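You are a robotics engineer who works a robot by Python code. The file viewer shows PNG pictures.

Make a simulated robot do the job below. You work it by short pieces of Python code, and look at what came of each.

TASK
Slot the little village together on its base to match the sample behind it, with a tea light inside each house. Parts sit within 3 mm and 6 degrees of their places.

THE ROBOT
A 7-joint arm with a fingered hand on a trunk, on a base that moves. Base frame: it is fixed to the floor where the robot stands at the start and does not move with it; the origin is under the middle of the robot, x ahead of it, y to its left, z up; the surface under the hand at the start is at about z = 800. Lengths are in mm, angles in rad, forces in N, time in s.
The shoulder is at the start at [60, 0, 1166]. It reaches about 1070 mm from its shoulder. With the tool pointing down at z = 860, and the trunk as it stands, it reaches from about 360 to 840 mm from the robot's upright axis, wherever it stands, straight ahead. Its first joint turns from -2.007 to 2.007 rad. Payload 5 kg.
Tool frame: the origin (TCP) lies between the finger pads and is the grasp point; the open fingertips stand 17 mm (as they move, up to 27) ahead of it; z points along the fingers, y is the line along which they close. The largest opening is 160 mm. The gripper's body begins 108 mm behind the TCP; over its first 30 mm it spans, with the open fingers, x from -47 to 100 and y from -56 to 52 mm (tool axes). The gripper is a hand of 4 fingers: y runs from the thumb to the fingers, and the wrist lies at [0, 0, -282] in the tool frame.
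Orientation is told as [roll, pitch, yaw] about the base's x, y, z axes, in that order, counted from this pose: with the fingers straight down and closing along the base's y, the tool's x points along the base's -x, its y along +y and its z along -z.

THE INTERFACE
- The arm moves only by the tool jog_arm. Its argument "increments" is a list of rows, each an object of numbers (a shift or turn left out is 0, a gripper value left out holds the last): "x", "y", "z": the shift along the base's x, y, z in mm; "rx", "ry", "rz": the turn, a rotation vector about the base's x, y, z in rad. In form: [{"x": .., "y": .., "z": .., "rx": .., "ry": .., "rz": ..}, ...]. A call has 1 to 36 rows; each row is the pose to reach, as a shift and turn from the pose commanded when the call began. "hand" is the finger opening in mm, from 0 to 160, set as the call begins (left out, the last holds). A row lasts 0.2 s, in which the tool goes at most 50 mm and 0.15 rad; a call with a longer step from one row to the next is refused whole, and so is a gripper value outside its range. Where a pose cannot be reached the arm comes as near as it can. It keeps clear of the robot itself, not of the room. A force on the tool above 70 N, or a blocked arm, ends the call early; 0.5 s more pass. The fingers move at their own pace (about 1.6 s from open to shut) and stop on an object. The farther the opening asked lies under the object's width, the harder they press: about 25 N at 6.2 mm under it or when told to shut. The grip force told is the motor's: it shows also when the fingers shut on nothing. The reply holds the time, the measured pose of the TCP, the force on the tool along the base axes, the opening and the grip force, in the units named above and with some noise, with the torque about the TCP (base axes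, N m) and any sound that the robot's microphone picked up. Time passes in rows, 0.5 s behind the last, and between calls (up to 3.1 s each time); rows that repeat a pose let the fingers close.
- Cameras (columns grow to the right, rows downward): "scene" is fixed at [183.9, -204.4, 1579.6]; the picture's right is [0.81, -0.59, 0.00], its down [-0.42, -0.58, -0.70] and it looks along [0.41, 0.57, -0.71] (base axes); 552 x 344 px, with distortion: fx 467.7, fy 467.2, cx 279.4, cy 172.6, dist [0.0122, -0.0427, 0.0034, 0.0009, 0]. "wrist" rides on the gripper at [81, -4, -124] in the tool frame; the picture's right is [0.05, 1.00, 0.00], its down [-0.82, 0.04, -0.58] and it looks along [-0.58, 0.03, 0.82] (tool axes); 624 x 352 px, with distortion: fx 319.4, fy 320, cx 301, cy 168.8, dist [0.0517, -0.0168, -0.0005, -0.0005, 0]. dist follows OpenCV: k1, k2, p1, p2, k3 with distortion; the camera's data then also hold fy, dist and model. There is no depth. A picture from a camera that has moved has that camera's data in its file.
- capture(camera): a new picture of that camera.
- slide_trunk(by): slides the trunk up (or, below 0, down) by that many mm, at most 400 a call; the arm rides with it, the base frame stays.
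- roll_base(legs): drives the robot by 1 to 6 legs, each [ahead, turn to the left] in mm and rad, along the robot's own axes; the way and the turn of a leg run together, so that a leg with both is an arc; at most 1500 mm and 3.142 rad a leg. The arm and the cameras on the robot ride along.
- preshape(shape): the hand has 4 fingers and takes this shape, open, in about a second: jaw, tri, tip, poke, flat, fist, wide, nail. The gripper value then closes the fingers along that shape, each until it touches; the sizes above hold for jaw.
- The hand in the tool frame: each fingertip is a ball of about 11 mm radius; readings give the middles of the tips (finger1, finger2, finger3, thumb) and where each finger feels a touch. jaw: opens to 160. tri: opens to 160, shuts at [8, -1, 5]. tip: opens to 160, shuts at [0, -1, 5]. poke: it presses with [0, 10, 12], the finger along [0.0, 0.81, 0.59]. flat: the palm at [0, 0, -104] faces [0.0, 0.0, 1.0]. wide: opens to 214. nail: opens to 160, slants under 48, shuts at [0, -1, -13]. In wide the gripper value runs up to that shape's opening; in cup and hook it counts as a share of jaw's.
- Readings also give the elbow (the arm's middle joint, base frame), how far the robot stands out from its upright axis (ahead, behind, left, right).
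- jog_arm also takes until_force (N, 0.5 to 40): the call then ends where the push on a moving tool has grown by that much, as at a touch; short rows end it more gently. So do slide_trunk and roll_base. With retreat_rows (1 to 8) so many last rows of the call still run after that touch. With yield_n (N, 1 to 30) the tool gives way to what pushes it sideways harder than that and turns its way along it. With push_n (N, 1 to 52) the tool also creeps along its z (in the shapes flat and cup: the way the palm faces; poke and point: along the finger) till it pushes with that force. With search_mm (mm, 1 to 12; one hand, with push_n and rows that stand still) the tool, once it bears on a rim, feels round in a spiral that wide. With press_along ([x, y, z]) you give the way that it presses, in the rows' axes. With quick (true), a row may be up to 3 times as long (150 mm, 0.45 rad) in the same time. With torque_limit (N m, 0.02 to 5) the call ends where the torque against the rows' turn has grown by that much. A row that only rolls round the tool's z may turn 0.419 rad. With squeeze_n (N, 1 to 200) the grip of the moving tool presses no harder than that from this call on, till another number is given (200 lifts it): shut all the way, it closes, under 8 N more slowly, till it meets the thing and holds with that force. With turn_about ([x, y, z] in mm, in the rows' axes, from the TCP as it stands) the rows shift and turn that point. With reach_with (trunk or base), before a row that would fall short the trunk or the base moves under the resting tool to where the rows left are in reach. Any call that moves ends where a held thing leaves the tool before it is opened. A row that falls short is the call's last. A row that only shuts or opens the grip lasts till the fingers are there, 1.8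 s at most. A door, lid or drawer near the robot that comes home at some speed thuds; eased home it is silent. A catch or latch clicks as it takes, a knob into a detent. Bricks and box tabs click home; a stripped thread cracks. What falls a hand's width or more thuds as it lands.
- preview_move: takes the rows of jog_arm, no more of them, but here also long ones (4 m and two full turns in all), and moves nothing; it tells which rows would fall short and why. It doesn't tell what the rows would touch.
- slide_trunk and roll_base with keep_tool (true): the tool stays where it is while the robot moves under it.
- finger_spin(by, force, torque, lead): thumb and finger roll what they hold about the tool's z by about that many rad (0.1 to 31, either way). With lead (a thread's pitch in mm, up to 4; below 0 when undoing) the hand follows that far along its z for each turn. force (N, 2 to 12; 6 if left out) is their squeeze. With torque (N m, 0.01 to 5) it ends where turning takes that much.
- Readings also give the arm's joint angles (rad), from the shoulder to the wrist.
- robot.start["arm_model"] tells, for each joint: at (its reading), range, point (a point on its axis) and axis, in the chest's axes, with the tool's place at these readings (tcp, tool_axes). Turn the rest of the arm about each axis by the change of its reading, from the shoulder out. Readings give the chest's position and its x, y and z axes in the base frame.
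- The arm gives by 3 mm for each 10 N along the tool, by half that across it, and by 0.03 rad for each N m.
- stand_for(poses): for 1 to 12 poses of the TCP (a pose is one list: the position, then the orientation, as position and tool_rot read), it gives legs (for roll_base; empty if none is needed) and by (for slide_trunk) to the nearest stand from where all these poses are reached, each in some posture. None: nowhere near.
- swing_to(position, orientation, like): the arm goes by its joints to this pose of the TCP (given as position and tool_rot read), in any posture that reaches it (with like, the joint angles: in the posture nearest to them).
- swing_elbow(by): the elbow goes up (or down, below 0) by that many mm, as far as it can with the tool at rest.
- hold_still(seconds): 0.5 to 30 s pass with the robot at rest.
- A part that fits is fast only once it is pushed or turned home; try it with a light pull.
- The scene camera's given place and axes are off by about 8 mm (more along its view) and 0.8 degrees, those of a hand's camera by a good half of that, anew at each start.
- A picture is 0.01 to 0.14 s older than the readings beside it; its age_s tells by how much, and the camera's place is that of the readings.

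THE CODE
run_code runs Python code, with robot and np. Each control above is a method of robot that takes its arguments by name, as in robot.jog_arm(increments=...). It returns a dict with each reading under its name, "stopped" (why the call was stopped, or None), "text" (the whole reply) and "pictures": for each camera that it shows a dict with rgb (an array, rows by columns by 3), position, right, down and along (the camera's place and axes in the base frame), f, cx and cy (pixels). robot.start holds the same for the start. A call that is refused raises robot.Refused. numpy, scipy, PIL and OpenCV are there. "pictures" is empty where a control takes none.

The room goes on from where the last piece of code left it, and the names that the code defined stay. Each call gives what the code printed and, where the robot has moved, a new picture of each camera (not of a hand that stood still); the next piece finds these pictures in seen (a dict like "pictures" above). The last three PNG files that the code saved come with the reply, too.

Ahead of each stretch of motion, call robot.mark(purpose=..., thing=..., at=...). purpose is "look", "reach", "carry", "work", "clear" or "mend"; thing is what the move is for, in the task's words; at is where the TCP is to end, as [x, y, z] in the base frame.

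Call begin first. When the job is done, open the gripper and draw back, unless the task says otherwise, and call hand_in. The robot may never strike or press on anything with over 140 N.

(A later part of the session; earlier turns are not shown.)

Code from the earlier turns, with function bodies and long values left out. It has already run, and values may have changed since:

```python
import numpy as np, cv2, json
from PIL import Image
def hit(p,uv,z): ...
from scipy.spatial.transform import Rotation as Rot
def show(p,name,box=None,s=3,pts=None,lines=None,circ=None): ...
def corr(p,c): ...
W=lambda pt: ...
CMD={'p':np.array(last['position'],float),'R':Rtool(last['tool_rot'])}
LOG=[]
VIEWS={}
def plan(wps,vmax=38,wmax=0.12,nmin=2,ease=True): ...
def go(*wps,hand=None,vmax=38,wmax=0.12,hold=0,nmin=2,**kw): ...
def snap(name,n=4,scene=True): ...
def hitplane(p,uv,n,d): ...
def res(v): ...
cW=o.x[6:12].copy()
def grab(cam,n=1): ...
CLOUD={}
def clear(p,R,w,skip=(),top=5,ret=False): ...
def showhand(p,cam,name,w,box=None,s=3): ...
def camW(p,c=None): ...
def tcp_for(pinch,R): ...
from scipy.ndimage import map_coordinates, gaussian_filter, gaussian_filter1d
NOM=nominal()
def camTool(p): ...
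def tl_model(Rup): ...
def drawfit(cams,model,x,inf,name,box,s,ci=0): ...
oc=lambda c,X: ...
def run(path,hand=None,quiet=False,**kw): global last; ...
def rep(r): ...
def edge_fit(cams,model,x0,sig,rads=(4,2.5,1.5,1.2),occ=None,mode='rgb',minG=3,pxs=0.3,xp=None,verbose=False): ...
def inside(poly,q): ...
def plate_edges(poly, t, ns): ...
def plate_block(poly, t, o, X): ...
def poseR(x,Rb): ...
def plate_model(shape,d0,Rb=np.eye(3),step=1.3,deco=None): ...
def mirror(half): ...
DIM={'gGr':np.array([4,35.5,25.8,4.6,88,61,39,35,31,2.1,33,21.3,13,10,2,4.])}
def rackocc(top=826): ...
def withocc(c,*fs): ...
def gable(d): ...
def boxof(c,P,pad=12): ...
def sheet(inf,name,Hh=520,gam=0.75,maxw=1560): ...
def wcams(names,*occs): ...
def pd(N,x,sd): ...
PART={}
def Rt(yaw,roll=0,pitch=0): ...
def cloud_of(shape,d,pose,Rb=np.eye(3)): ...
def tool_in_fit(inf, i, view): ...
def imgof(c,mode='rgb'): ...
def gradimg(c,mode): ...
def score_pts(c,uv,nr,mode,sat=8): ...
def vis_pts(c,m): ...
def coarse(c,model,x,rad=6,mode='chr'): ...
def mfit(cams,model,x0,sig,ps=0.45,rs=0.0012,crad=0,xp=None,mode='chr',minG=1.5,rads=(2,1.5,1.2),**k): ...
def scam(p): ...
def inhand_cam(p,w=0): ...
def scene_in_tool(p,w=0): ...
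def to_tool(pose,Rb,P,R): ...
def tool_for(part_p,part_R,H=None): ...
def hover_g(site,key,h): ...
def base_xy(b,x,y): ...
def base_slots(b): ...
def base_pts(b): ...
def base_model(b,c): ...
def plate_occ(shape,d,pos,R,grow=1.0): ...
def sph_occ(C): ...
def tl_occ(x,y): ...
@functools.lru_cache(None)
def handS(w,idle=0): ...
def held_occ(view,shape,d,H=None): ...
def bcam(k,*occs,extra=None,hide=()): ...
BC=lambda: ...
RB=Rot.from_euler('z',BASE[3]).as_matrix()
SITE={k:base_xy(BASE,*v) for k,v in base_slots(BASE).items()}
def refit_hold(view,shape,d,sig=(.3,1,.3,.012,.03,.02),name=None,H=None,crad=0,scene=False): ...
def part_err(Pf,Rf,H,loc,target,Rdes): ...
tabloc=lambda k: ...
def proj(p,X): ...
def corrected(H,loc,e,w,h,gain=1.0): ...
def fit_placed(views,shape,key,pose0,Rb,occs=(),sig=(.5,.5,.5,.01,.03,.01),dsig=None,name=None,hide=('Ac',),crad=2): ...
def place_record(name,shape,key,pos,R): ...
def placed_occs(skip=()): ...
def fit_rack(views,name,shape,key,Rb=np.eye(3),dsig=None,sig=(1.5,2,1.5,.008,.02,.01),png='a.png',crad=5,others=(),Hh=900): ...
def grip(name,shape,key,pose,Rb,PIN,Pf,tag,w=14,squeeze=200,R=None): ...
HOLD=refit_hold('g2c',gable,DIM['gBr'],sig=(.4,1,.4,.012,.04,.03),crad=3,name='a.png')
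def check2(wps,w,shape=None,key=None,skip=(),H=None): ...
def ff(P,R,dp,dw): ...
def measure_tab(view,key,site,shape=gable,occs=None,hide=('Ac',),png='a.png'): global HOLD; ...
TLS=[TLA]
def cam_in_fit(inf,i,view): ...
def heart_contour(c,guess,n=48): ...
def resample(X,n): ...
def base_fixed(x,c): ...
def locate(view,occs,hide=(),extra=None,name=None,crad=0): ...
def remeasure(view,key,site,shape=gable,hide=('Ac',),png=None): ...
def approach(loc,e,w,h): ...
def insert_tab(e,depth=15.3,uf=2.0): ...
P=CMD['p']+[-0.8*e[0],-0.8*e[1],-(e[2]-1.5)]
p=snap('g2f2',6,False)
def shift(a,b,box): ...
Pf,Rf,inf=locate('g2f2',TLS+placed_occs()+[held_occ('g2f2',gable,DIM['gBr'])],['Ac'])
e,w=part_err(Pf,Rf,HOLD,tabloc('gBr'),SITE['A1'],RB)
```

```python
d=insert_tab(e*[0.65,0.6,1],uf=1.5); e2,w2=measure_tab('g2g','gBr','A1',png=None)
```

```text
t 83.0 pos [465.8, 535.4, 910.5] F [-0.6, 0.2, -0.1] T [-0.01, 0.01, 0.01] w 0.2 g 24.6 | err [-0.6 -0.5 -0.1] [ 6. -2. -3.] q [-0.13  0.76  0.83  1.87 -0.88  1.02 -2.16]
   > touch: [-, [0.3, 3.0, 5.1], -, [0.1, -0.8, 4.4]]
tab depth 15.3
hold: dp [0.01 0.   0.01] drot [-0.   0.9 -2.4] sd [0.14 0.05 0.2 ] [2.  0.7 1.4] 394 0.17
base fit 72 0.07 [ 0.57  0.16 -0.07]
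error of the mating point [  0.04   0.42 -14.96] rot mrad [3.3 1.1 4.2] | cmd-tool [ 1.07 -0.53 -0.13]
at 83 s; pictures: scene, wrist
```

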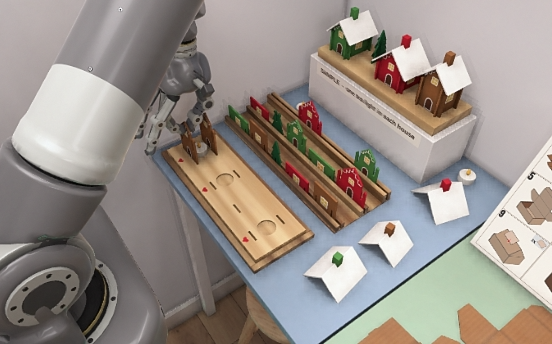

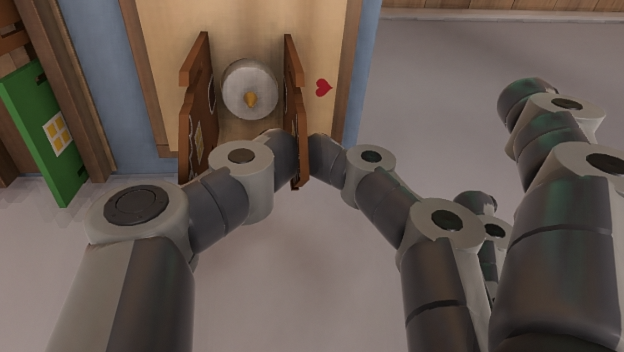

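```python
P=CMD['p'].copy(); R=CMD['R']
r=run([(P+[0,0,-z],R) for z in (0.6,1.2,1.8,2.4)],until_force=2); print('more',P[2]-CMD['p'][2])
e2,w2=measure_tab('g2i','gBr','A1',png=None)
def release(thing,up=45,w=14,side=(0,0)):
    P=CMD['p'].copy(); R=CMD['R']; robot.mark(purpose='clear',thing=thing,at=(P+[*side,up]).tolist())
    return run([(P,R)]*2+plan([(P+[0,0,min(22,up/2)],R),(P+[*side,up],R)],vmax=22),hand=w)
r=release('brown gable wall',45,12)
p=snap('g2j',6)
x,sd=fit_placed(['g2j'],gable,'gBr',SITE['A1']+[0,0,DIM['gBr'][4]],RB,TLS+placed_occs(),sig=(.5,.3,2,.005,.03,.01),name='a.png'); place_record('A1',gable,'gBr',x[:3],poseR(x,RB))
x,sd=fit_placed(['g2j','g2g','g2e','g1g'],gable,'gBr',SITE['A2']+[0,0,DIM['gBr'][4]],RB,TLS,sig=(.5,.3,2,.005,.03,.01),dsig=np.array([0,.3,.3,0,1,1,.5,.5,.5,0,.5,.5,0,0,0,0]),name='b.png'); print(x[6:],sd[6:])
```

```text
t 84.0 pos [466.1, 535.6, 910.4] F [0.7, 0.0, 1.0] T [0.01, 0.03, -0.02] w 0.1 g 24.9 | err [-0.3 -0.3  0. ] [ 6. -2. -3.] q [-0.13  0.76  0.83  1.87 -0.88  1.02 -2.16]
   > touch: [-, [0.2, 3.6, 4.5], -, [0.5, -1.1, 3.8]]
   > stopped in row 2: the force on the tool changed by as much as was asked; the commanded pose now lies on the row's line, as far along as the tool got
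more 0.2313484243493349
hold: dp [ 0.03 -0.01 -0.01] drot [0.3 5.5 3.1] sd [0.14 0.05 0.2 ] [2.1 0.7 1.5] 400 0.17
base fit 72 0.07 [ 0.53  0.08 -0.11]
error of the mating point [ -0.24   0.69 -15.  ] rot mrad [3.6 6.7 7.3] | cmd-tool [ 0.7  -0.81 -0.3 ]
t 86.7 pos [465.2, 535.2, 956.8] F [-0.4, -0.4, -0.6] T [-0.01, -0.01, 0.01] w 12.0 g 0.0 | err [-1.2 -0.7  1.4] [ 6. -2. -3.] q [-0.09  0.69  0.88  1.86 -0.84  1.11 -2.23]
placed d [-0.09  0.14 -1.59] rot [ 0.5 -1.   4.3] sd [0.14 0.21 0.47] [3.7 1.4 1.5] 390 0.16
placed d [ 0.17 -0.19 -0.78] rot [ 0.9  0.4 -1. ] sd [0.08 0.18 0.31] [1.5 0.7 0.7] 1483 0.13
[  4.    34.02  25.09   4.7  104.69  69.31  38.3   34.01  29.45   2.    32.06  20.79  13.05  13.6    0.01   4.  ] [0.   0.09 0.07 0.   0.67 0.37 0.25 0.22 0.22 0.   0.22 0.2  0.   0.   0.   0.  ]
at 87 s; pictures: scene, wrist, a.png, b.png
```

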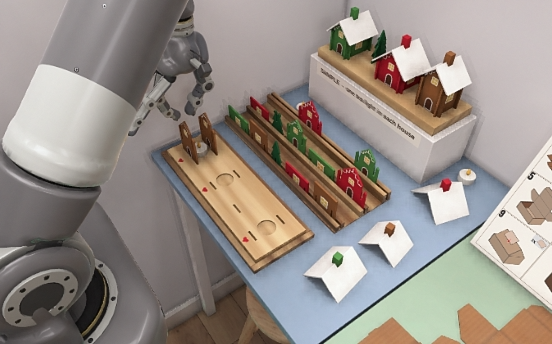

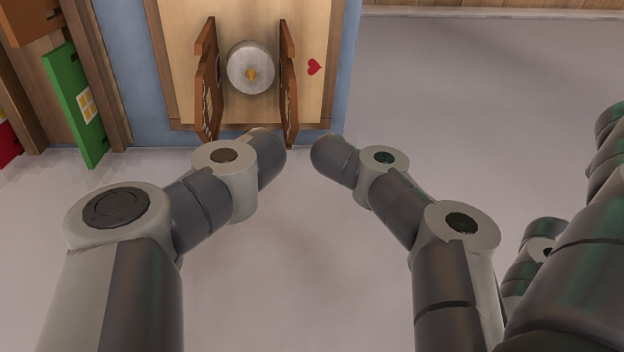

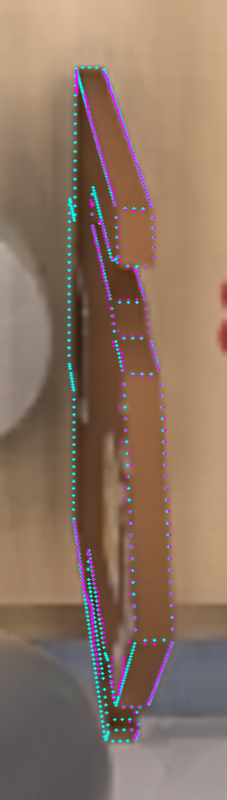

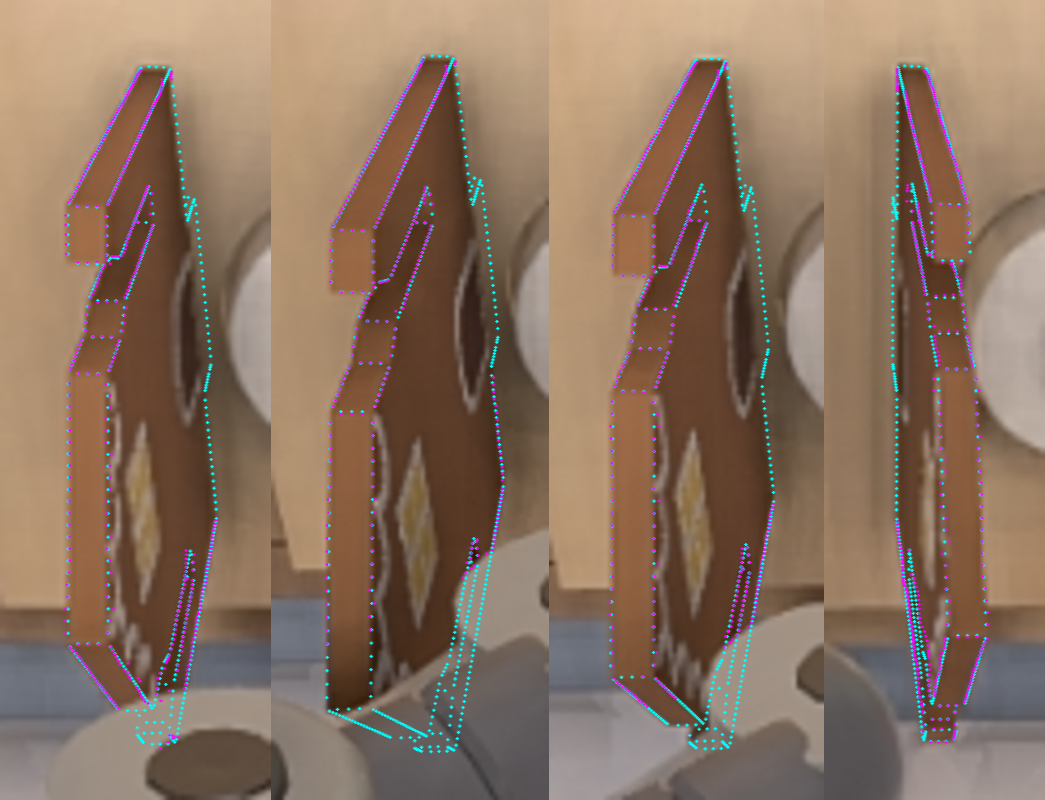

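```python
DIM['gBr'][1:3]=[34.02,25.08]
ims=[]
for v in ['v7','v8','g1d','g1g','g2j']:
    a=VIEWS[v]['rgbf'][0:80,470:530]; ims.append(cv2.resize(np.clip((a-40)*2,0,255).astype(np.uint8),None,fx=5,fy=8,interpolation=cv2.INTER_CUBIC))
    pr=VIEWS[v]['rgbf'][0:80,490:500].mean((1,2)); g=gaussian_filter1d(pr,0.7,order=1); c=camW(VIEWS[v])
    pk=[i for i in range(1,79) if abs(g[i])>2.5 and abs(g[i])>=abs(g[i-1]) and abs(g[i])>=abs(g[i+1])]
    out=[]
    for i in pk:
        a_,b_,c_=np.abs(g[i-1:i+2]); r_=i+0.5*(a_-c_)/(a_-2*b_+c_); out.append((round(r_,1),round(g[i],1),[round(hit(c,(494.5,r_),z)[0][1],1) for z in (0,80)]))
    print(v,np.round(c['position']),out)
Image.fromarray(np.hstack(ims)).save('a.png')
cT=corr(NOM,cW)
for k,(u,x_) in {'t mid':((335,503),15),'t mid L':((205,553),15),'t mid LL':((215,608),15),'t dist':((598,390),14),'t dist L':((517,405),14),'f mid':((1113,550),12),'f mid R':((1207,595),12),'f dist':((924,390),11),'i dist':((1408,258),41),'i mid':((1520,410),42)}.items(): print(k,hitplane(cT,W(u),[1,0,0],x_))
Sx_,L=handS(0); print(Sx_[L=='thumb'][np.argmin(Sx_[L=='thumb'][:,1])])
showhand(VIEWS['g1d'],scam(VIEWS['g1d']['scene']),'b.png',0,(140,10,260,150),7); show(VIEWS['g1d']['scene'],'c.png',(140,10,260,150),7)
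```

```text
v7 [ 503.  192. 1046.] [(np.float32(14.7), np.float32(26.8), [np.float64(510.2), np.float64(485.9)]), (np.float32(22.5), np.float32(-10.7), [np.float64(532.9), np.float64(506.8)]), (np.float32(45.3), np.float32(-5.0), [np.float64(604.6), np.float64(573.0)]), (np.float32(48.8), np.float32(11.6), [np.float64(616.2), np.float64(583.8)]), (np.float32(59.1), np.float32(8.2), [np.float64(651.4), np.float64(616.3)]), (np.float32(63.8), np.float32(-17.0), [np.float64(668.0), np.float64(631.6)]), (np.float32(67.2), np.float32(6.4), [np.float64(680.4), np.float64(643.0)])]
v8 [ 498.  332. 1016.] [(np.float32(1.6), np.float32(-4.8), [np.float64(605.4), np.float64(583.9)]), (np.float32(5.2), np.float32(11.9), [np.float64(614.9), np.float64(592.6)]), (np.float32(9.3), np.float32(3.0), [np.float64(626.0), np.float64(602.8)]), (np.float32(14.3), np.float32(8.9), [np.float64(640.0), np.float64(615.8)]), (np.float32(18.7), np.float32(-11.1), [np.float64(652.3), np.float64(627.1)]), (np.float32(20.5), np.float32(-5.4), [np.float64(657.6), np.float64(632.0)]), (np.float32(23.2), np.float32(4.9), [np.float64(665.4), np.float64(639.2)])]
g1d [ 531.  455. 1060.] [(np.float32(3.3), np.float32(-3.7), [np.float64(607.0), np.float64(595.5)]), (np.float32(6.1), np.float32(19.9), [np.float64(614.6), np.float64(602.5)]), (np.float32(10.7), np.float32(5.0), [np.float64(627.6), np.float64(614.5)]), (np.float32(15.9), np.float32(-8.2), [np.float64(642.5), np.float64(628.4)]), (np.float32(18.8), np.float32(3.5), [np.float64(650.9), np.float64(636.1)])]
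g1g [ 530.  453. 1081.] [(np.float32(4.1), np.float32(-3.4), [np.float64(602.2), np.float64(591.1)]), (np.float32(8.4), np.float32(18.4), [np.float64(614.2), np.float64(602.3)]), (np.float32(13.1), np.float32(7.1), [np.float64(627.9), np.float64(615.0)]), (np.float32(16.4), np.float32(-10.8), [np.float64(637.5), np.float64(623.9)]), (np.float32(20.8), np.float32(4.3), [np.float64(650.4), np.float64(635.8)])]
g2j [ 482.  452. 1078.] [(np.float32(3.8), np.float32(-4.0), [np.float64(606.1), np.float64(594.6)]), (np.float32(7.0), np.float32(18.2), [np.float64(615.3), np.float64(603.2)]), (np.float32(11.6), np.float32(6.2), [np.float64(628.2), np.float64(615.2)]), (np.float32(15.1), np.float32(-15.5), [np.float64(638.4), np.float64(624.6)]), (np.float32(19.0), np.float32(5.7), [np.float64(649.9), np.float64(635.3)])]
t mid [[ 15.   -50.88 -48.63]]
t mid L [[ 15.   -61.23 -57.47]]
t mid LL [[ 15.   -56.08 -65.28]]
t dist [[ 14.   -23.5  -20.07]]
t dist L [[ 14.   -34.69 -24.91]]
f mid [[ 12.    46.47 -49.54]]
f mid R [[ 12.    55.06 -56.68]]
f dist [[ 11.    29.29 -11.9 ]]
i dist [[ 41.    87.63 -21.46]]
i mid [[ 42.    71.79 -59.86]]
[  0.   -49.92 -48.76  15.5 ]
at 87 s; pictures: a.png, b.png, c.png
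```

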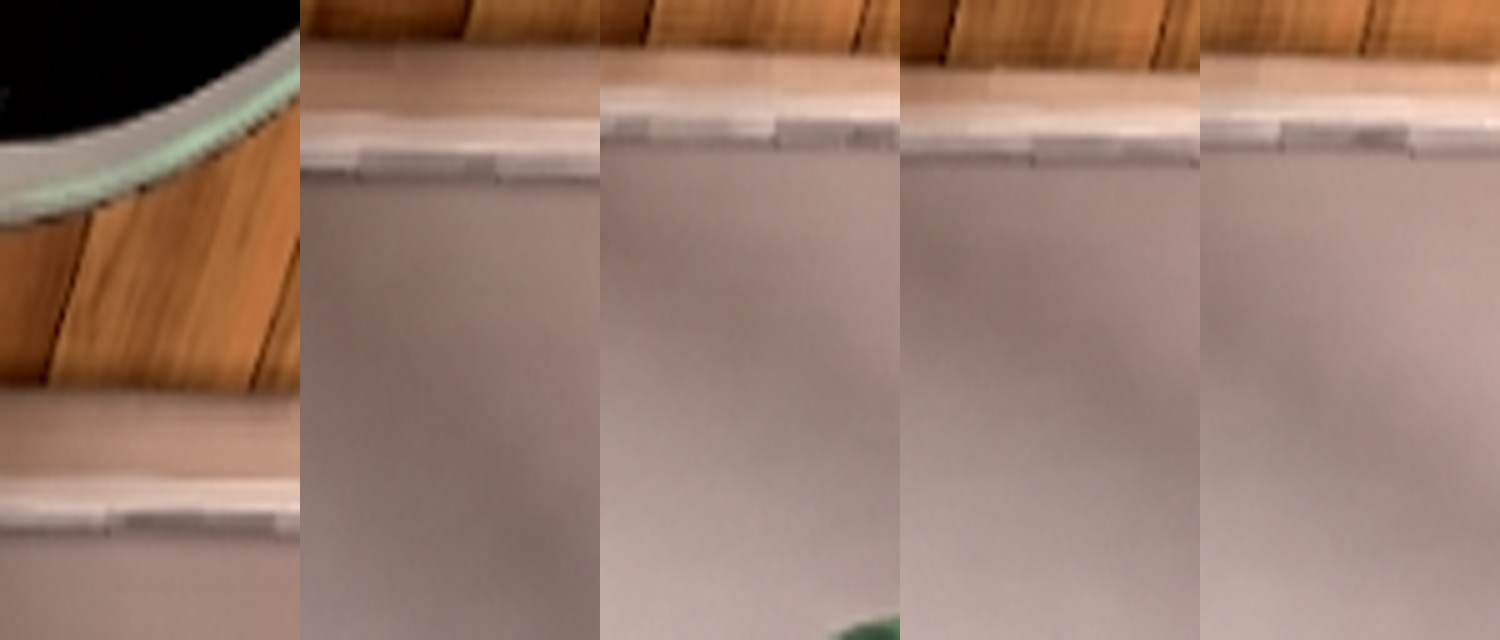

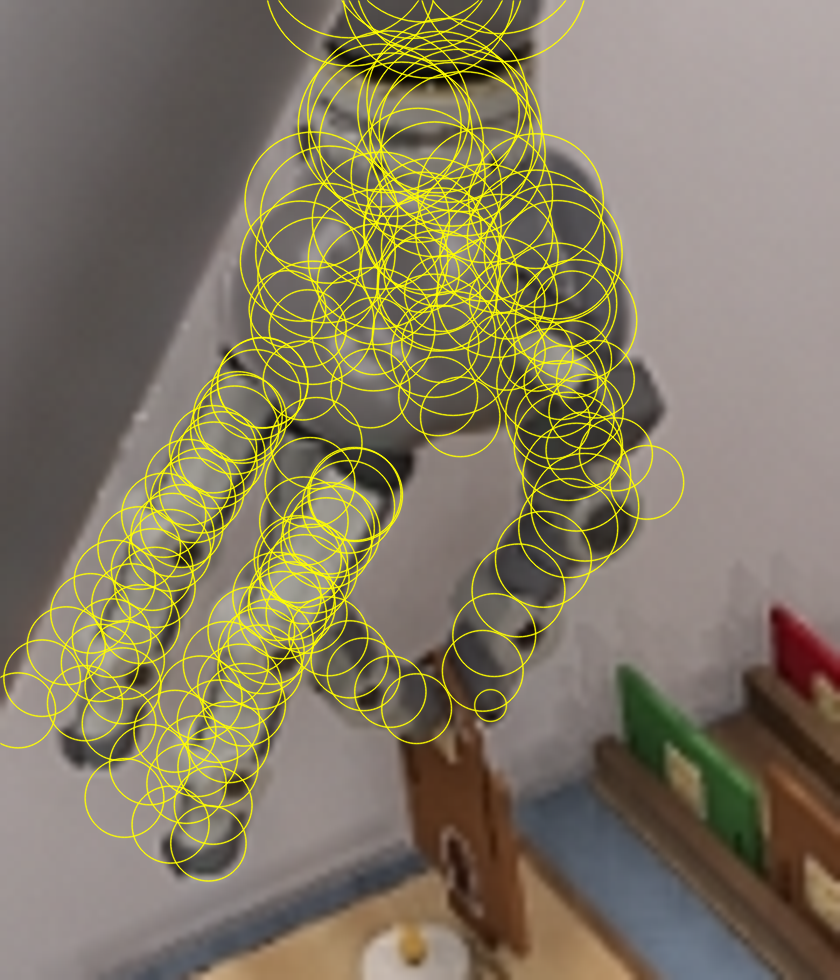

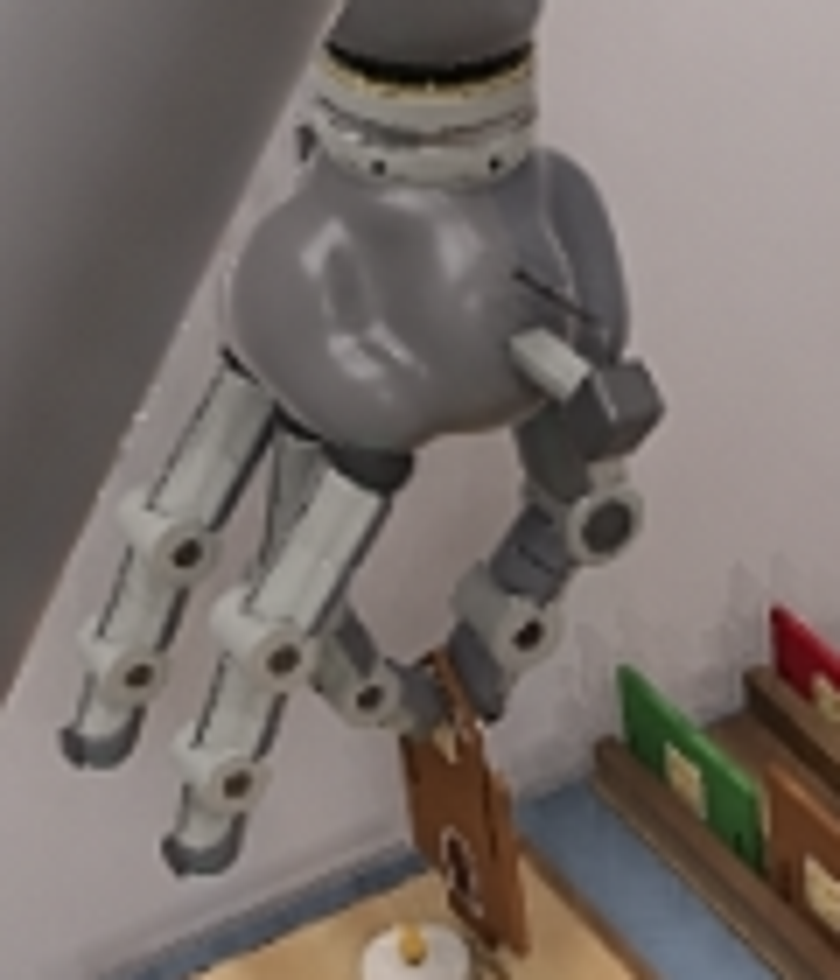

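```python
def wall(d):
    t,L2,H,ys,sw,sd_,fl,fh=d   # origin: top centre; slots from below, depth sd_
    return mirror([(ys-sw/2-fl,-H),(ys-sw/2,-H+fh),(ys-sw/2,-H+sd_),(ys+sw/2,-H+sd_),(ys+sw/2,-H+fh),(ys+sw/2+fl,-H),(L2,-H),(L2,0)])
WN='t L2 H ys sw sd fl fh'.split()
DIM['wBr']=np.array([4,34,70,25.05,4.7,35.3,2,6.]); DIM['wRd']=np.array([4,39,44,30.05,4.7,22.3,2,6.]); DIM['wGr']=np.array([4,43,51,34.05,4.7,25.8,2,6.])
for n,(x_,y,z) in {'wGrF':(612.5,563,857),'wRdF':(679,571,850),'wRdN':(612.5,329,850),'wBrN':(613,236,876),'wBrF':(612.5,477,876),'wGrM':(679,326,857)}.items(): PART[n]=np.array([x_,y,z,0,0,0.])
for n,vs in {'wBrF':['v8','v9','v12','g1g','v1'],'wBrN':['v1','v7','w1'],'wRdN':['v7','v1','g1h','g1c'],'wGrM':['v7','v1','g1h','g1c'],'wGrF':['g1g','g1d','g2h','v9','v1'],'wRdF':['g1g','g1d','g2h','g1h','v1']}.items():
    x,Pf,Rf=fit_rack(vs,n,wall,n[:3],sig=(1.5,3,2,.004,.01,.005),dsig=np.array([0,1.5,0,.3,0,2,0,0]),png='a.png' if n=='wBrF' else 'b.png' if n=='wRdN' else 'c.png' if n=='wGrF' else None,crad=7,Hh=400)
    PART[n]=x[:6].copy(); DIM[n]=x[6:].copy(); CLOUD[n]=cloud_of(wall,x[6:],x[:6])
```

```text
wBrF [613.86 478.68 874.86] rot [ 4. -6.  3.] sd [0.45 0.4  0.63] 552 0.15 nuis [[-0.3, 0.2, -0.2], [0.0, 0.3, 0.1], [-0.2, -0.1, -0.2], [0.2, -0.0, 0.2], [0.4, -0.3, 0.1]]
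dims [ 4.   34.17 70.   25.17  4.7  35.15  2.    6.  ] [0.   0.15 0.   0.14 0.   0.28 0.   0.  ]
wBrN [614.36 237.97 875.8 ] rot [ 1. -2.  1.] sd [0.5  0.45 0.89] 431 0.14 nuis [[0.3, -0.1, 0.0], [-0.4, 0.4, -0.0], [0.2, -0.2, -0.0]]
dims [ 4.   33.94 70.   25.02  4.7  35.61  2.    6.  ] [0.   0.14 0.   0.15 0.   0.45 0.   0.  ]
wRdN [613.97 331.26 850.2 ] rot [ 1. -9.  2.] sd [0.32 0.36 0.58] 486 0.1 nuis [[0.3, 0.4, 0.3], [-0.2, -0.7, -0.2], [0.1, 0.2, -0.1], [-0.0, 0.2, 0.0]]
dims [ 4.   38.51 44.   30.05  4.7  22.3   2.    6.  ] [0.   0.14 0.   0.3  0.   2.   0.   0.  ]
wGrM [679.28 327.89 855.37] rot [ 2. -3.  3.] sd [0.31 0.39 0.59] 549 0.1 nuis [[-0.4, 0.1, -0.2], [0.2, -0.2, 0.0], [0.2, 0.1, 0.0], [0.0, 0.2, 0.1]]
dims [ 4.   43.03 51.   34.05  4.7  25.8   2.    6.  ] [0.   0.19 0.   0.3  0.   2.   0.   0.  ]
wGrF [614.56 566.23 854.13] rot [ -0. -12.   1.] sd [0.29 0.4  0.52] 693 0.11 nuis [[-0.1, 0.7, -0.2], [-0.2, 0.3, -0.1], [0.4, -0.2, 0.2], [0.1, -0.7, -0.1], [-0.0, -0.1, -0.0]]
dims [ 4.   43.02 51.   34.05  4.7  25.8   2.    6.  ] [0.   0.13 0.   0.3  0.   2.   0.   0.  ]
wRdF [679.26 571.98 850.19] rot [ 1. -9.  2.] sd [0.3  0.43 0.53] 694 0.14 nuis [[0.0, 0.1, -0.0], [-0.1, -0.2, 0.1], [0.4, 0.1, -0.2], [-0.4, -0.1, -0.0], [0.1, 0.1, 0.1]]
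dims [ 4.   38.7  44.   30.05  4.7  22.3   2.    6.  ] [0.   0.12 0.   0.3  0.   2.   0.   0.  ]
at 87 s; pictures: a.png, b.png, c.png
```

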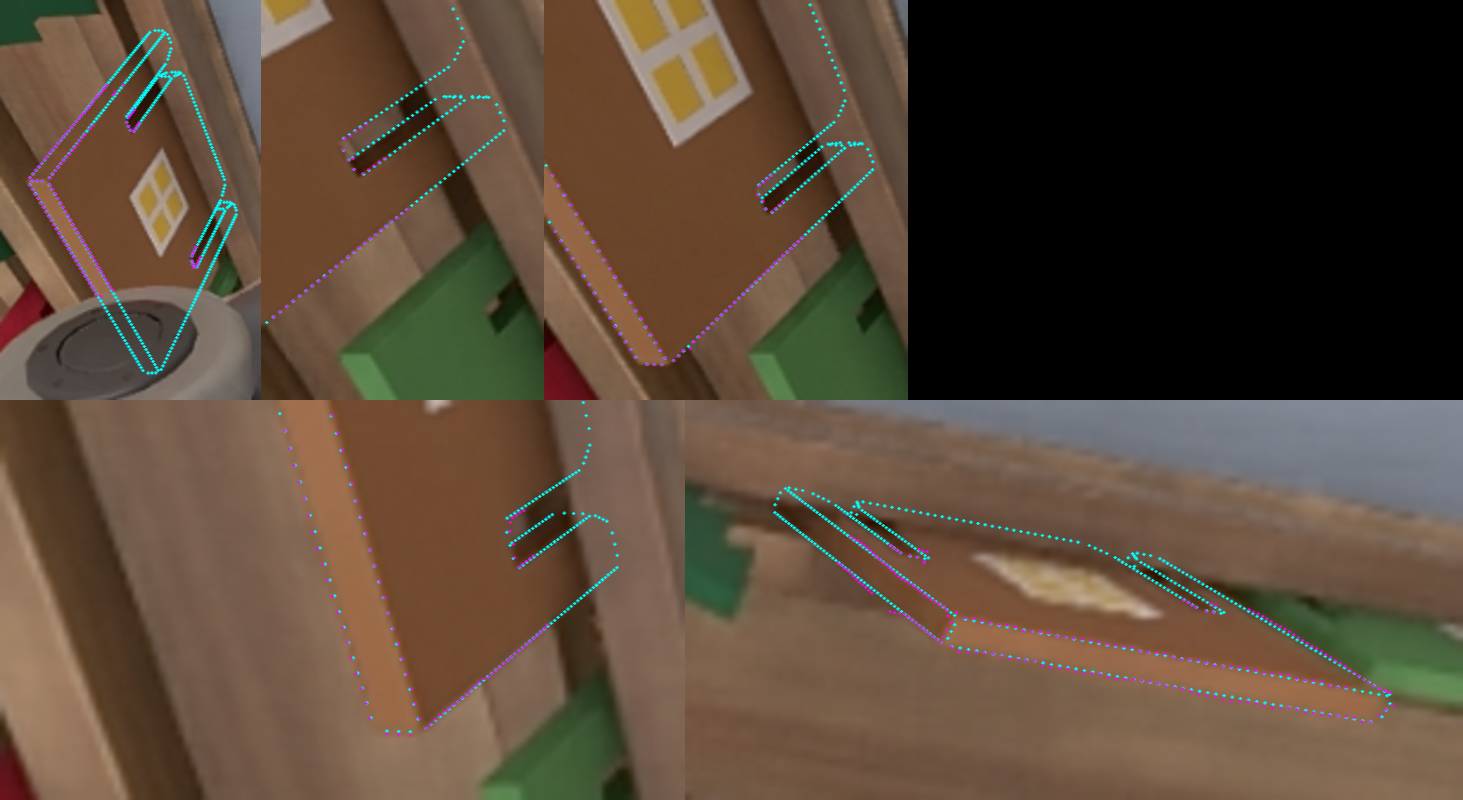

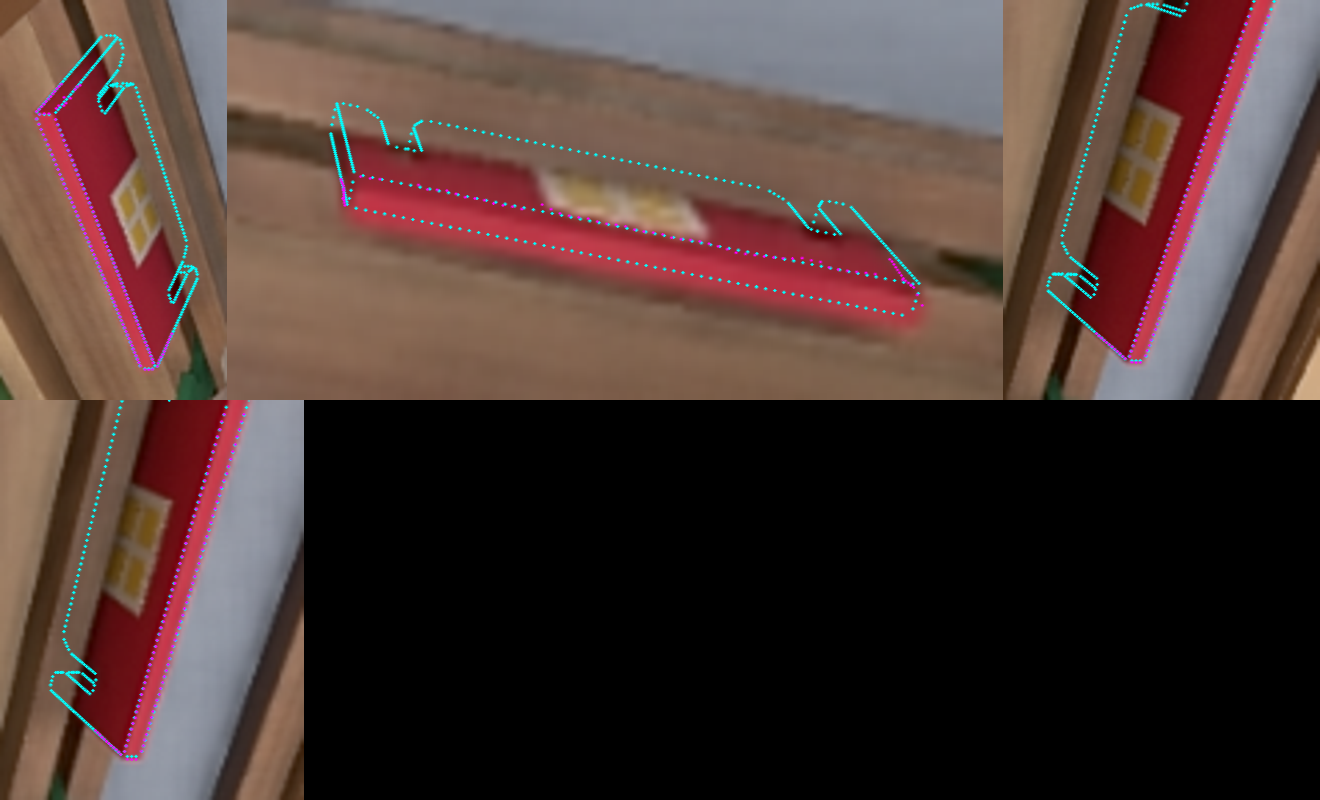

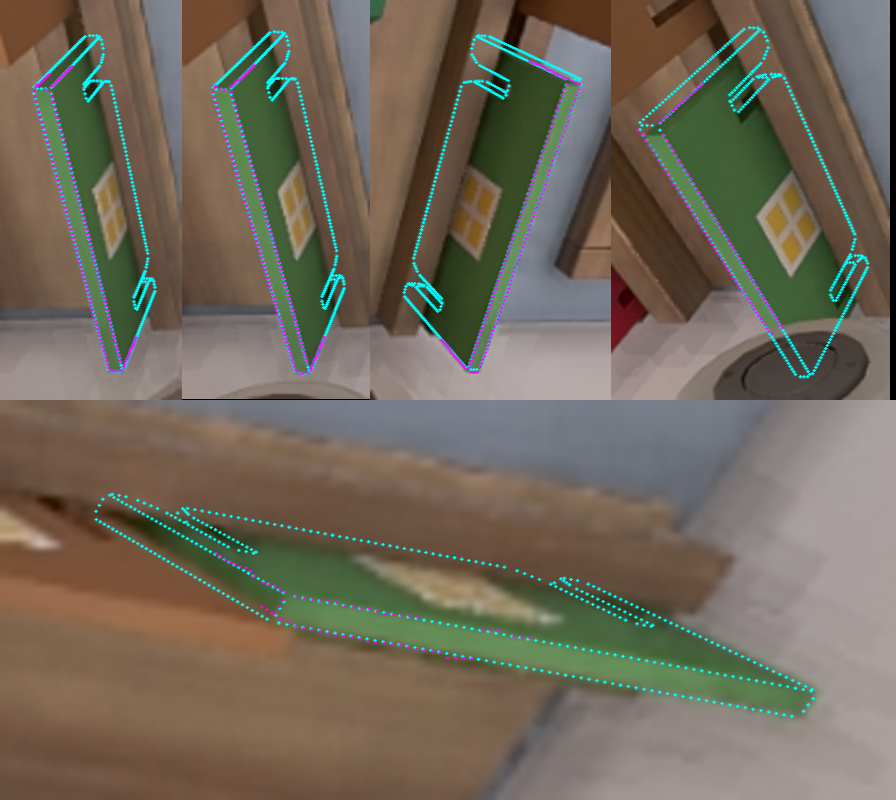

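```python
for n,yaw in [('wBrF',-90),('wBrN',-90),('wBrN',90)]:
    for ro in (6,9,12):
        for dy in (-5,0,5):
            R=Rt(yaw,ro); PIN=PART[n][:3]+[0,dy,-9]
            print(n,yaw,ro,dy,clear(tcp_for(PIN,R),R,12,skip=(n,),top=2))
for y,nm_ in ((537-25,'near'),(537+25,'far')):
    for ro in (6,3,0,-3):
        R=Rt(-180,ro); print(nm_,ro,clear(tcp_for((489,y,822+70-9),R),R,0,top=3),clear(tcp_for((489,y,822+70-9),R),R,8,top=2))
```

```text
wBrF -90 6 -5 [(-1.0, 'gRdB', 'idleO'), (11.6, 'gGrM', 'idleS')]
wBrF -90 6 0 [(-2.3, 'gRdB', 'idleO'), (13.1, 'gGrM', 'idleS')]
wBrF -90 6 5 [(-2.4, 'gRdB', 'idleO'), (15.0, 'gGrM', 'idleS')]
wBrF -90 9 -5 [(3.2, 'gRdB', 'idleO'), (11.8, 'gGrM', 'idleS')]
wBrF -90 9 0 [(1.0, 'gRdB', 'idleO'), (13.4, 'gGrM', 'idleS')]
wBrF -90 9 5 [(-0.4, 'gRdB', 'idleO'), (15.4, 'gGrM', 'idleS')]
wBrF -90 12 -5 [(7.8, 'gRdB', 'idleO'), (12.0, 'gGrM', 'idleS')]
wBrF -90 12 0 [(5.3, 'gRdB', 'idleO'), (13.9, 'gGrM', 'idleS')]
wBrF -90 12 5 [(4.0, 'gRdB', 'idleO'), (15.9, 'gGrM', 'idleS')]
wBrN -90 6 -5 [(-3.2, 'gGrB', 'idleO'), (11.9, 'gRdM', 'fing')]
wBrN -90 6 0 [(-1.4, 'gGrB', 'idleO'), (11.3, 'gRdM', 'idleS')]
wBrN -90 6 5 [(1.2, 'gGrB', 'idleO'), (9.5, 'gRdM', 'idleS')]
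wBrN -90 9 -5 [(0.7, 'gGrB', 'idleO'), (13.1, 'gRdM', 'idleS')]
wBrN -90 9 0 [(3.1, 'gGrB', 'idleO'), (11.5, 'gRdM', 'idleS')]
wBrN -90 9 5 [(6.0, 'gGrB', 'idleO'), (9.8, 'gRdM', 'idleS')]
wBrN -90 12 -5 [(5.3, 'gGrB', 'idleO'), (13.6, 'gRdM', 'idleS')]
wBrN -90 12 0 [(7.9, 'gGrB', 'idleO'), (11.7, 'gRdM', 'idleS')]
wBrN -90 12 5 [(9.8, 'gRdM', 'idleS'), (10.9, 'gGrB', 'idleO')]
wBrN 90 6 -5 [(-4.7, 'gRdM', 'thumb'), (29.8, 'rail1', 'tipT')]
wBrN 90 6 0 [(-3.2, 'gRdM', 'thumb'), (29.8, 'rail1', 'tipT')]
wBrN 90 6 5 [(-0.2, 'gRdM', 'thumb'), (29.8, 'rail1', 'tipT')]
wBrN 90 9 -5 [(-8.5, 'gRdM', 'thumb'), (28.6, 'rail1', 'tipT')]
wBrN 90 9 0 [(-6.3, 'gRdM', 'thumb'), (28.6, 'rail1', 'tipT')]
wBrN 90 9 5 [(-2.8, 'gRdM', 'thumb'), (28.6, 'rail1', 'tipT')]
wBrN 90 12 -5 [(-11.9, 'gRdM', 'thumb'), (27.4, 'rail1', 'tipT')]
wBrN 90 12 0 [(-8.9, 'gRdM', 'thumb'), (27.4, 'rail1', 'tipT')]
wBrN 90 12 5 [(-5.3, 'gRdM', 'thumb'), (27.4, 'rail1', 'tipT')]
near 6 [(8.4, 'A2', 'thumb'), (8.7, 'A1', 'thumb'), (17.7, 'tlA', 'tipT')] [(8.6, 'A2', 'thumb'), (8.9, 'A1', 'thumb')]
near 3 [(8.4, 'A2', 'thumb'), (8.7, 'A1', 'thumb'), (18.2, 'tlA', 'tipT')] [(8.6, 'A2', 'thumb'), (8.8, 'A1', 'thumb')]
near 0 [(8.4, 'A2', 'thumb'), (8.7, 'A1', 'thumb'), (18.8, 'tlA', 'tipT')] [(8.6, 'A2', 'thumb'), (8.8, 'A1', 'thumb')]
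near -3 [(8.4, 'A2', 'thumb'), (8.7, 'A1', 'thumb'), (19.4, 'tlA', 'tipT')] [(8.6, 'A2', 'thumb'), (8.8, 'A1', 'thumb')]
far 6 [(-11.7, 'wallL', 'body'), (10.7, 'A2', 'tipT'), (11.1, 'A1', 'tipT')] [(-11.7, 'wallL', 'body'), (11.4, 'A2', 'fing')]
far 3 [(-1.2, 'wallL', 'thumb'), (10.6, 'A2', 'tipT'), (11.1, 'A1', 'tipT')] [(-4.3, 'wallL', 'thumb'), (11.4, 'A2', 'fing')]
far 0 [(1.6, 'wallL', 'thumb'), (10.6, 'A2', 'tipT'), (11.1, 'A1', 'tipT')] [(-1.5, 'wallL', 'thumb'), (11.5, 'A1', 'fing')]
far -3 [(4.5, 'wallL', 'thumb'), (10.6, 'A2', 'tipT'), (11.1, 'A1', 'tipT')] [(1.4, 'wallL', 'thumb'), (11.4, 'A2', 'tipT')]
at 87 s; pictures: none, as the robot has not moved
```

```python
R=Rt(-90,11.5); PIN=PART['wBrF'][:3]+[0,-2,-9]
robot.mark(purpose='reach',thing='brown side wall',at=tcp_for(PIN,R).tolist())
wps=[((490,490,975),Rt(65,7)),((535,445,975),Rt(0,9)),((590,460,950),Rt(-70,11)),(tcp_for(PIN+[0,0,50],R),R),(tcp_for(PIN+[0,0,32],R),R)]
check2(wps,14)
r=go(*wps,hand=14,wmax=0.14)
p=snap('w1h',6,True)
DIM['wBr']=np.array([4,34.05,70.5,25.08,4.7,35.5,2,6.])
x,Pf,Rf=fit_rack(['w1h','v8','v12','g1g'],'wBrF',wall,'wBr',sig=(1,1,1,.004,.01,.005),Hh=500); print(CMD['p']-Pf,1e3*Rot.from_matrix(Rf@CMD['R'].T).as_rotvec())
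show(p,'b.png',None,2.5)
```

```text
clear: [('wBrF', (14.0, 'tipT', [613, 477, 903])), ('A1', (19.5, 'tipF', [468, 533, 957])), ('A2', (22.5, 'tipT', [468, 533, 957])), ('gRdB', (24.6, 'idleC', [613, 477, 903])), ('gGrM', (26.5, 'idleS', [613, 477, 903]))]
t 92.2 pos [612.6, 476.2, 902.6] F [0.1, -0.4, 0.2] T [-0.03, 0.03, -0.02] w 15.4 g 0.1 | err [-0.3 -0.5 -0.2] [-3.  4. -8.] q [-0.61  0.62  0.01  1.84 -0.4   0.62  0.67]
wBrF [613.68 478.23 875.09] rot [ 3. -3.  1.] sd [0.31 0.28 0.42] 484 0.15 nuis [[0.4, -0.8, 0.2], [-0.3, 0.3, -0.2], [-0.3, 0.2, -0.2], [0.2, 0.3, 0.3]]
[ 0.81 -0.19  1.36] [-2.    2.93 -9.  ]
at 92 s; pictures: scene, wrist, a.png, b.png
```

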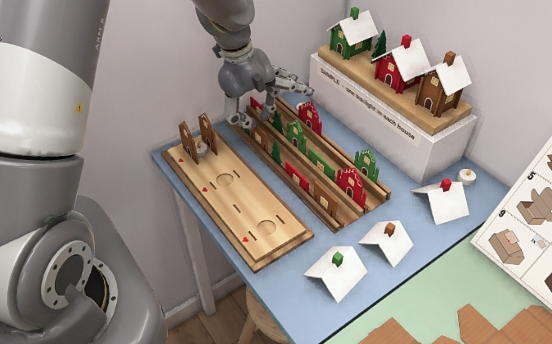

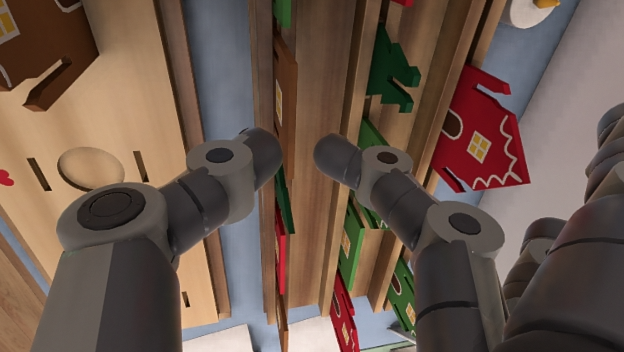

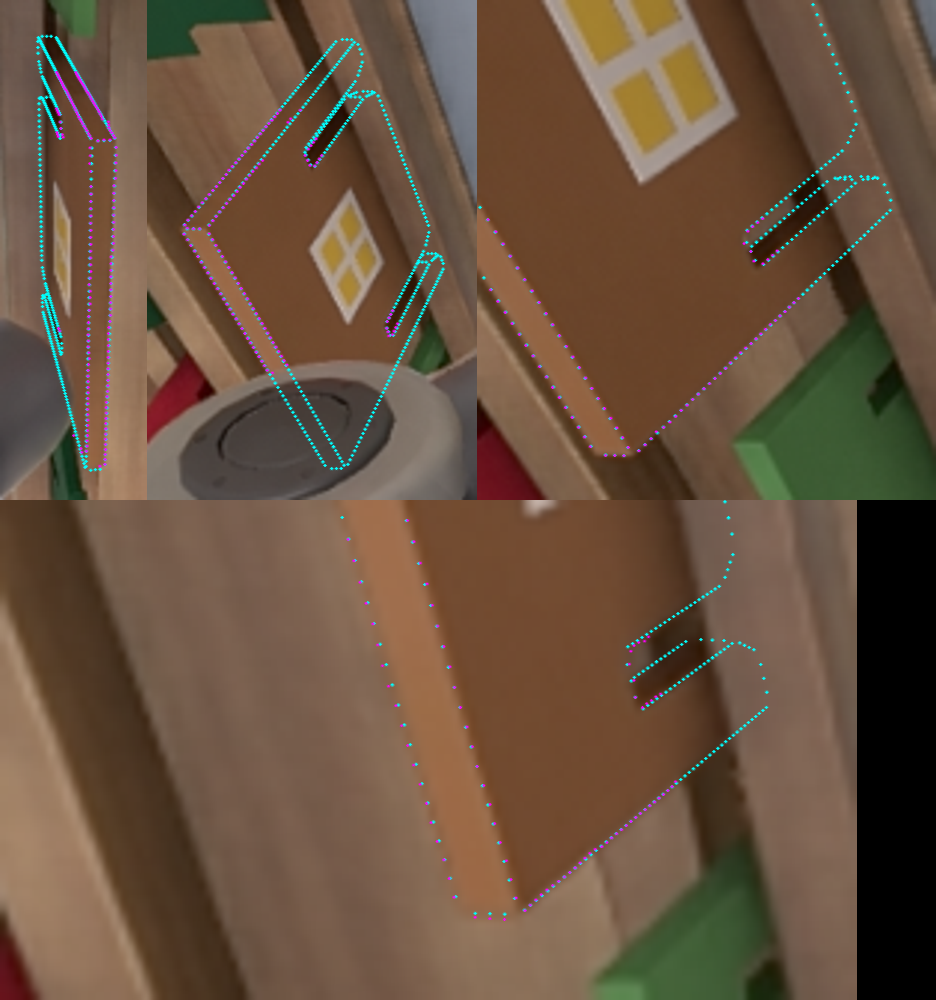

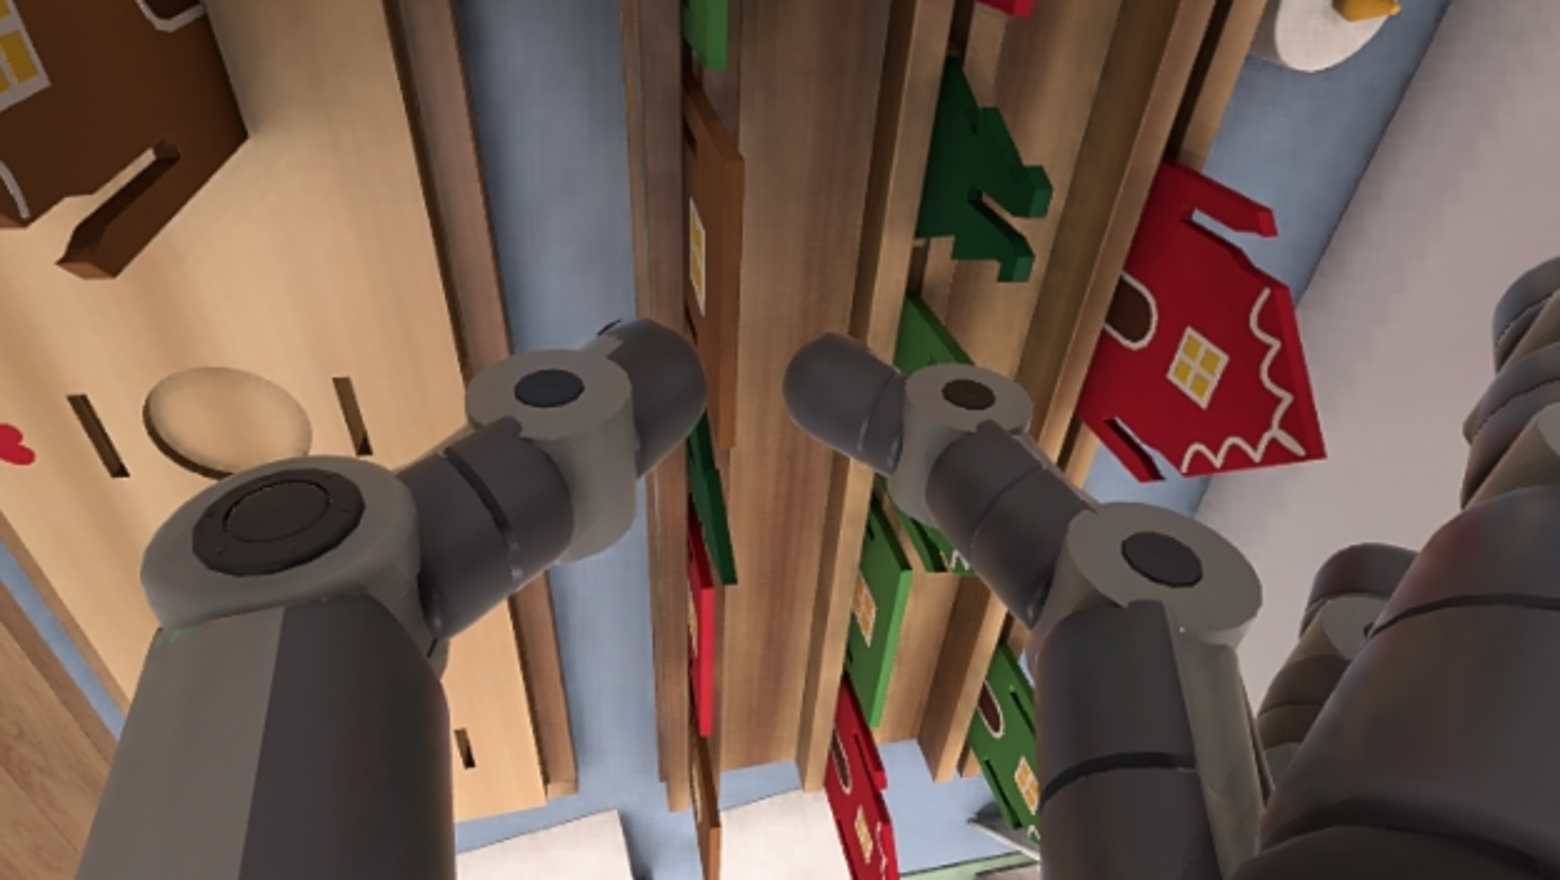

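```python
HOLD=grip('wBrF',wall,'wBr',x[:6],np.eye(3),x[:3]+[0,-2,-9],Pf,'w1',w=14,squeeze=15)
robot.mark(purpose='carry',thing='brown side wall',at=[489,512,888])
P=CMD['p'].copy()
r=go((P+[0,0,30],None),(P+[0,-3,105],Rt(-90,7)),vmax=22); print(r['fingertips'])
p=snap('w1c',6,True); p['scene']=grab('scene',8)
cs=[inhand_cam(p)]; d=DIM['wBr']
best=None
for a in (0,0.03,0.06,0.09,0.12):
    H={'R':HOLD['R']@Rot.from_euler('y',a).as_matrix()}; H['p']=HOLD['p']+(HOLD['R']-H['R'])@[0,0,-9]
    m=plate_model(wall,d,H['R'])(np.r_[H['p'],0,0,0,d],cs[0]); ok,uv,nr=vis_pts(cs[0],m); s=max(score_pts(cs[0],uv[ok][None]+[du,0],nr[ok][None],'chr')[0] for du in np.arange(-3,3.1,.5)); print(a,s)
    if best is None or s>best[0]: best=(s,H)
HOLD=refit_hold('w1c',wall,d,sig=(.4,1,.4,.012,.04,.03),crad=3,name='a.png',H=best[1]); np.set_printoptions(precision=3); print(HOLD); np.set_printoptions(precision=2)
show(p['scene'],'b.png',(205,40,305,150),9)
```

```text
pinch point in tool [-0.08  0.27  5.01] 213 0.16
t 95.4 pos [611.1, 475.1, 871.4] F [-0.5, 0.4, 0.1] T [0.02, -0.02, -0.03] w 2.0 g 14.7 | err [-2.4 -0.9  0.1] [-3.  4. -8.] q [-0.61  0.68 -0.    1.84 -0.4   0.55  0.7 ]
   > mean force: [-0.1, 0.11, 0.19]
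   > touch: [-, [-0.7, 1.1, 4.1], -, [-0.2, -3.0, 5.3]]
[[29.9, 103.5, -1.2], [0.1, 8.2, 6.0], [-30.3, 103.5, 0.9], [0.0, -12.9, 3.4]]
t 97.3 pos [614.4, 472.6, 977.1] F [-0.1, -0.7, -0.7] T [0.0, -0.03, 0.01] w 2.0 g 15.2 | err [ 0.9 -0.4  0.8] [-2.  3. -4.] q [-0.53  0.53  0.07  1.76 -0.38  0.89  0.46]
   > touch: [-, [0.0, 0.7, 2.9], -, [0.1, -2.5, 4.5]]
[[30.1, 95.1, 5.4], [0.1, 8.2, 6.0], [-30.1, 93.8, 4.8], [0.0, -12.9, 3.4]]
0 103.10174044363038
0.03 103.99384790472396
0.06 102.91306089725988
0.09 86.50141316794652
0.12 80.26804104985628
hold: dp [0.4  1.54 0.25] drot [10.6 11.9  3.6] sd [0.2  0.04 0.36] [4.  1.2 1.8] 197 0.34
{'p': array([ 2.256,  3.877, -3.504]), 'R': array([[ 0.014,  1.   , -0.017],
       [ 0.97 , -0.01 ,  0.243],
       [ 0.243, -0.02 , -0.97 ]])}
at 97 s; pictures: scene, wrist, a.png, b.png
```

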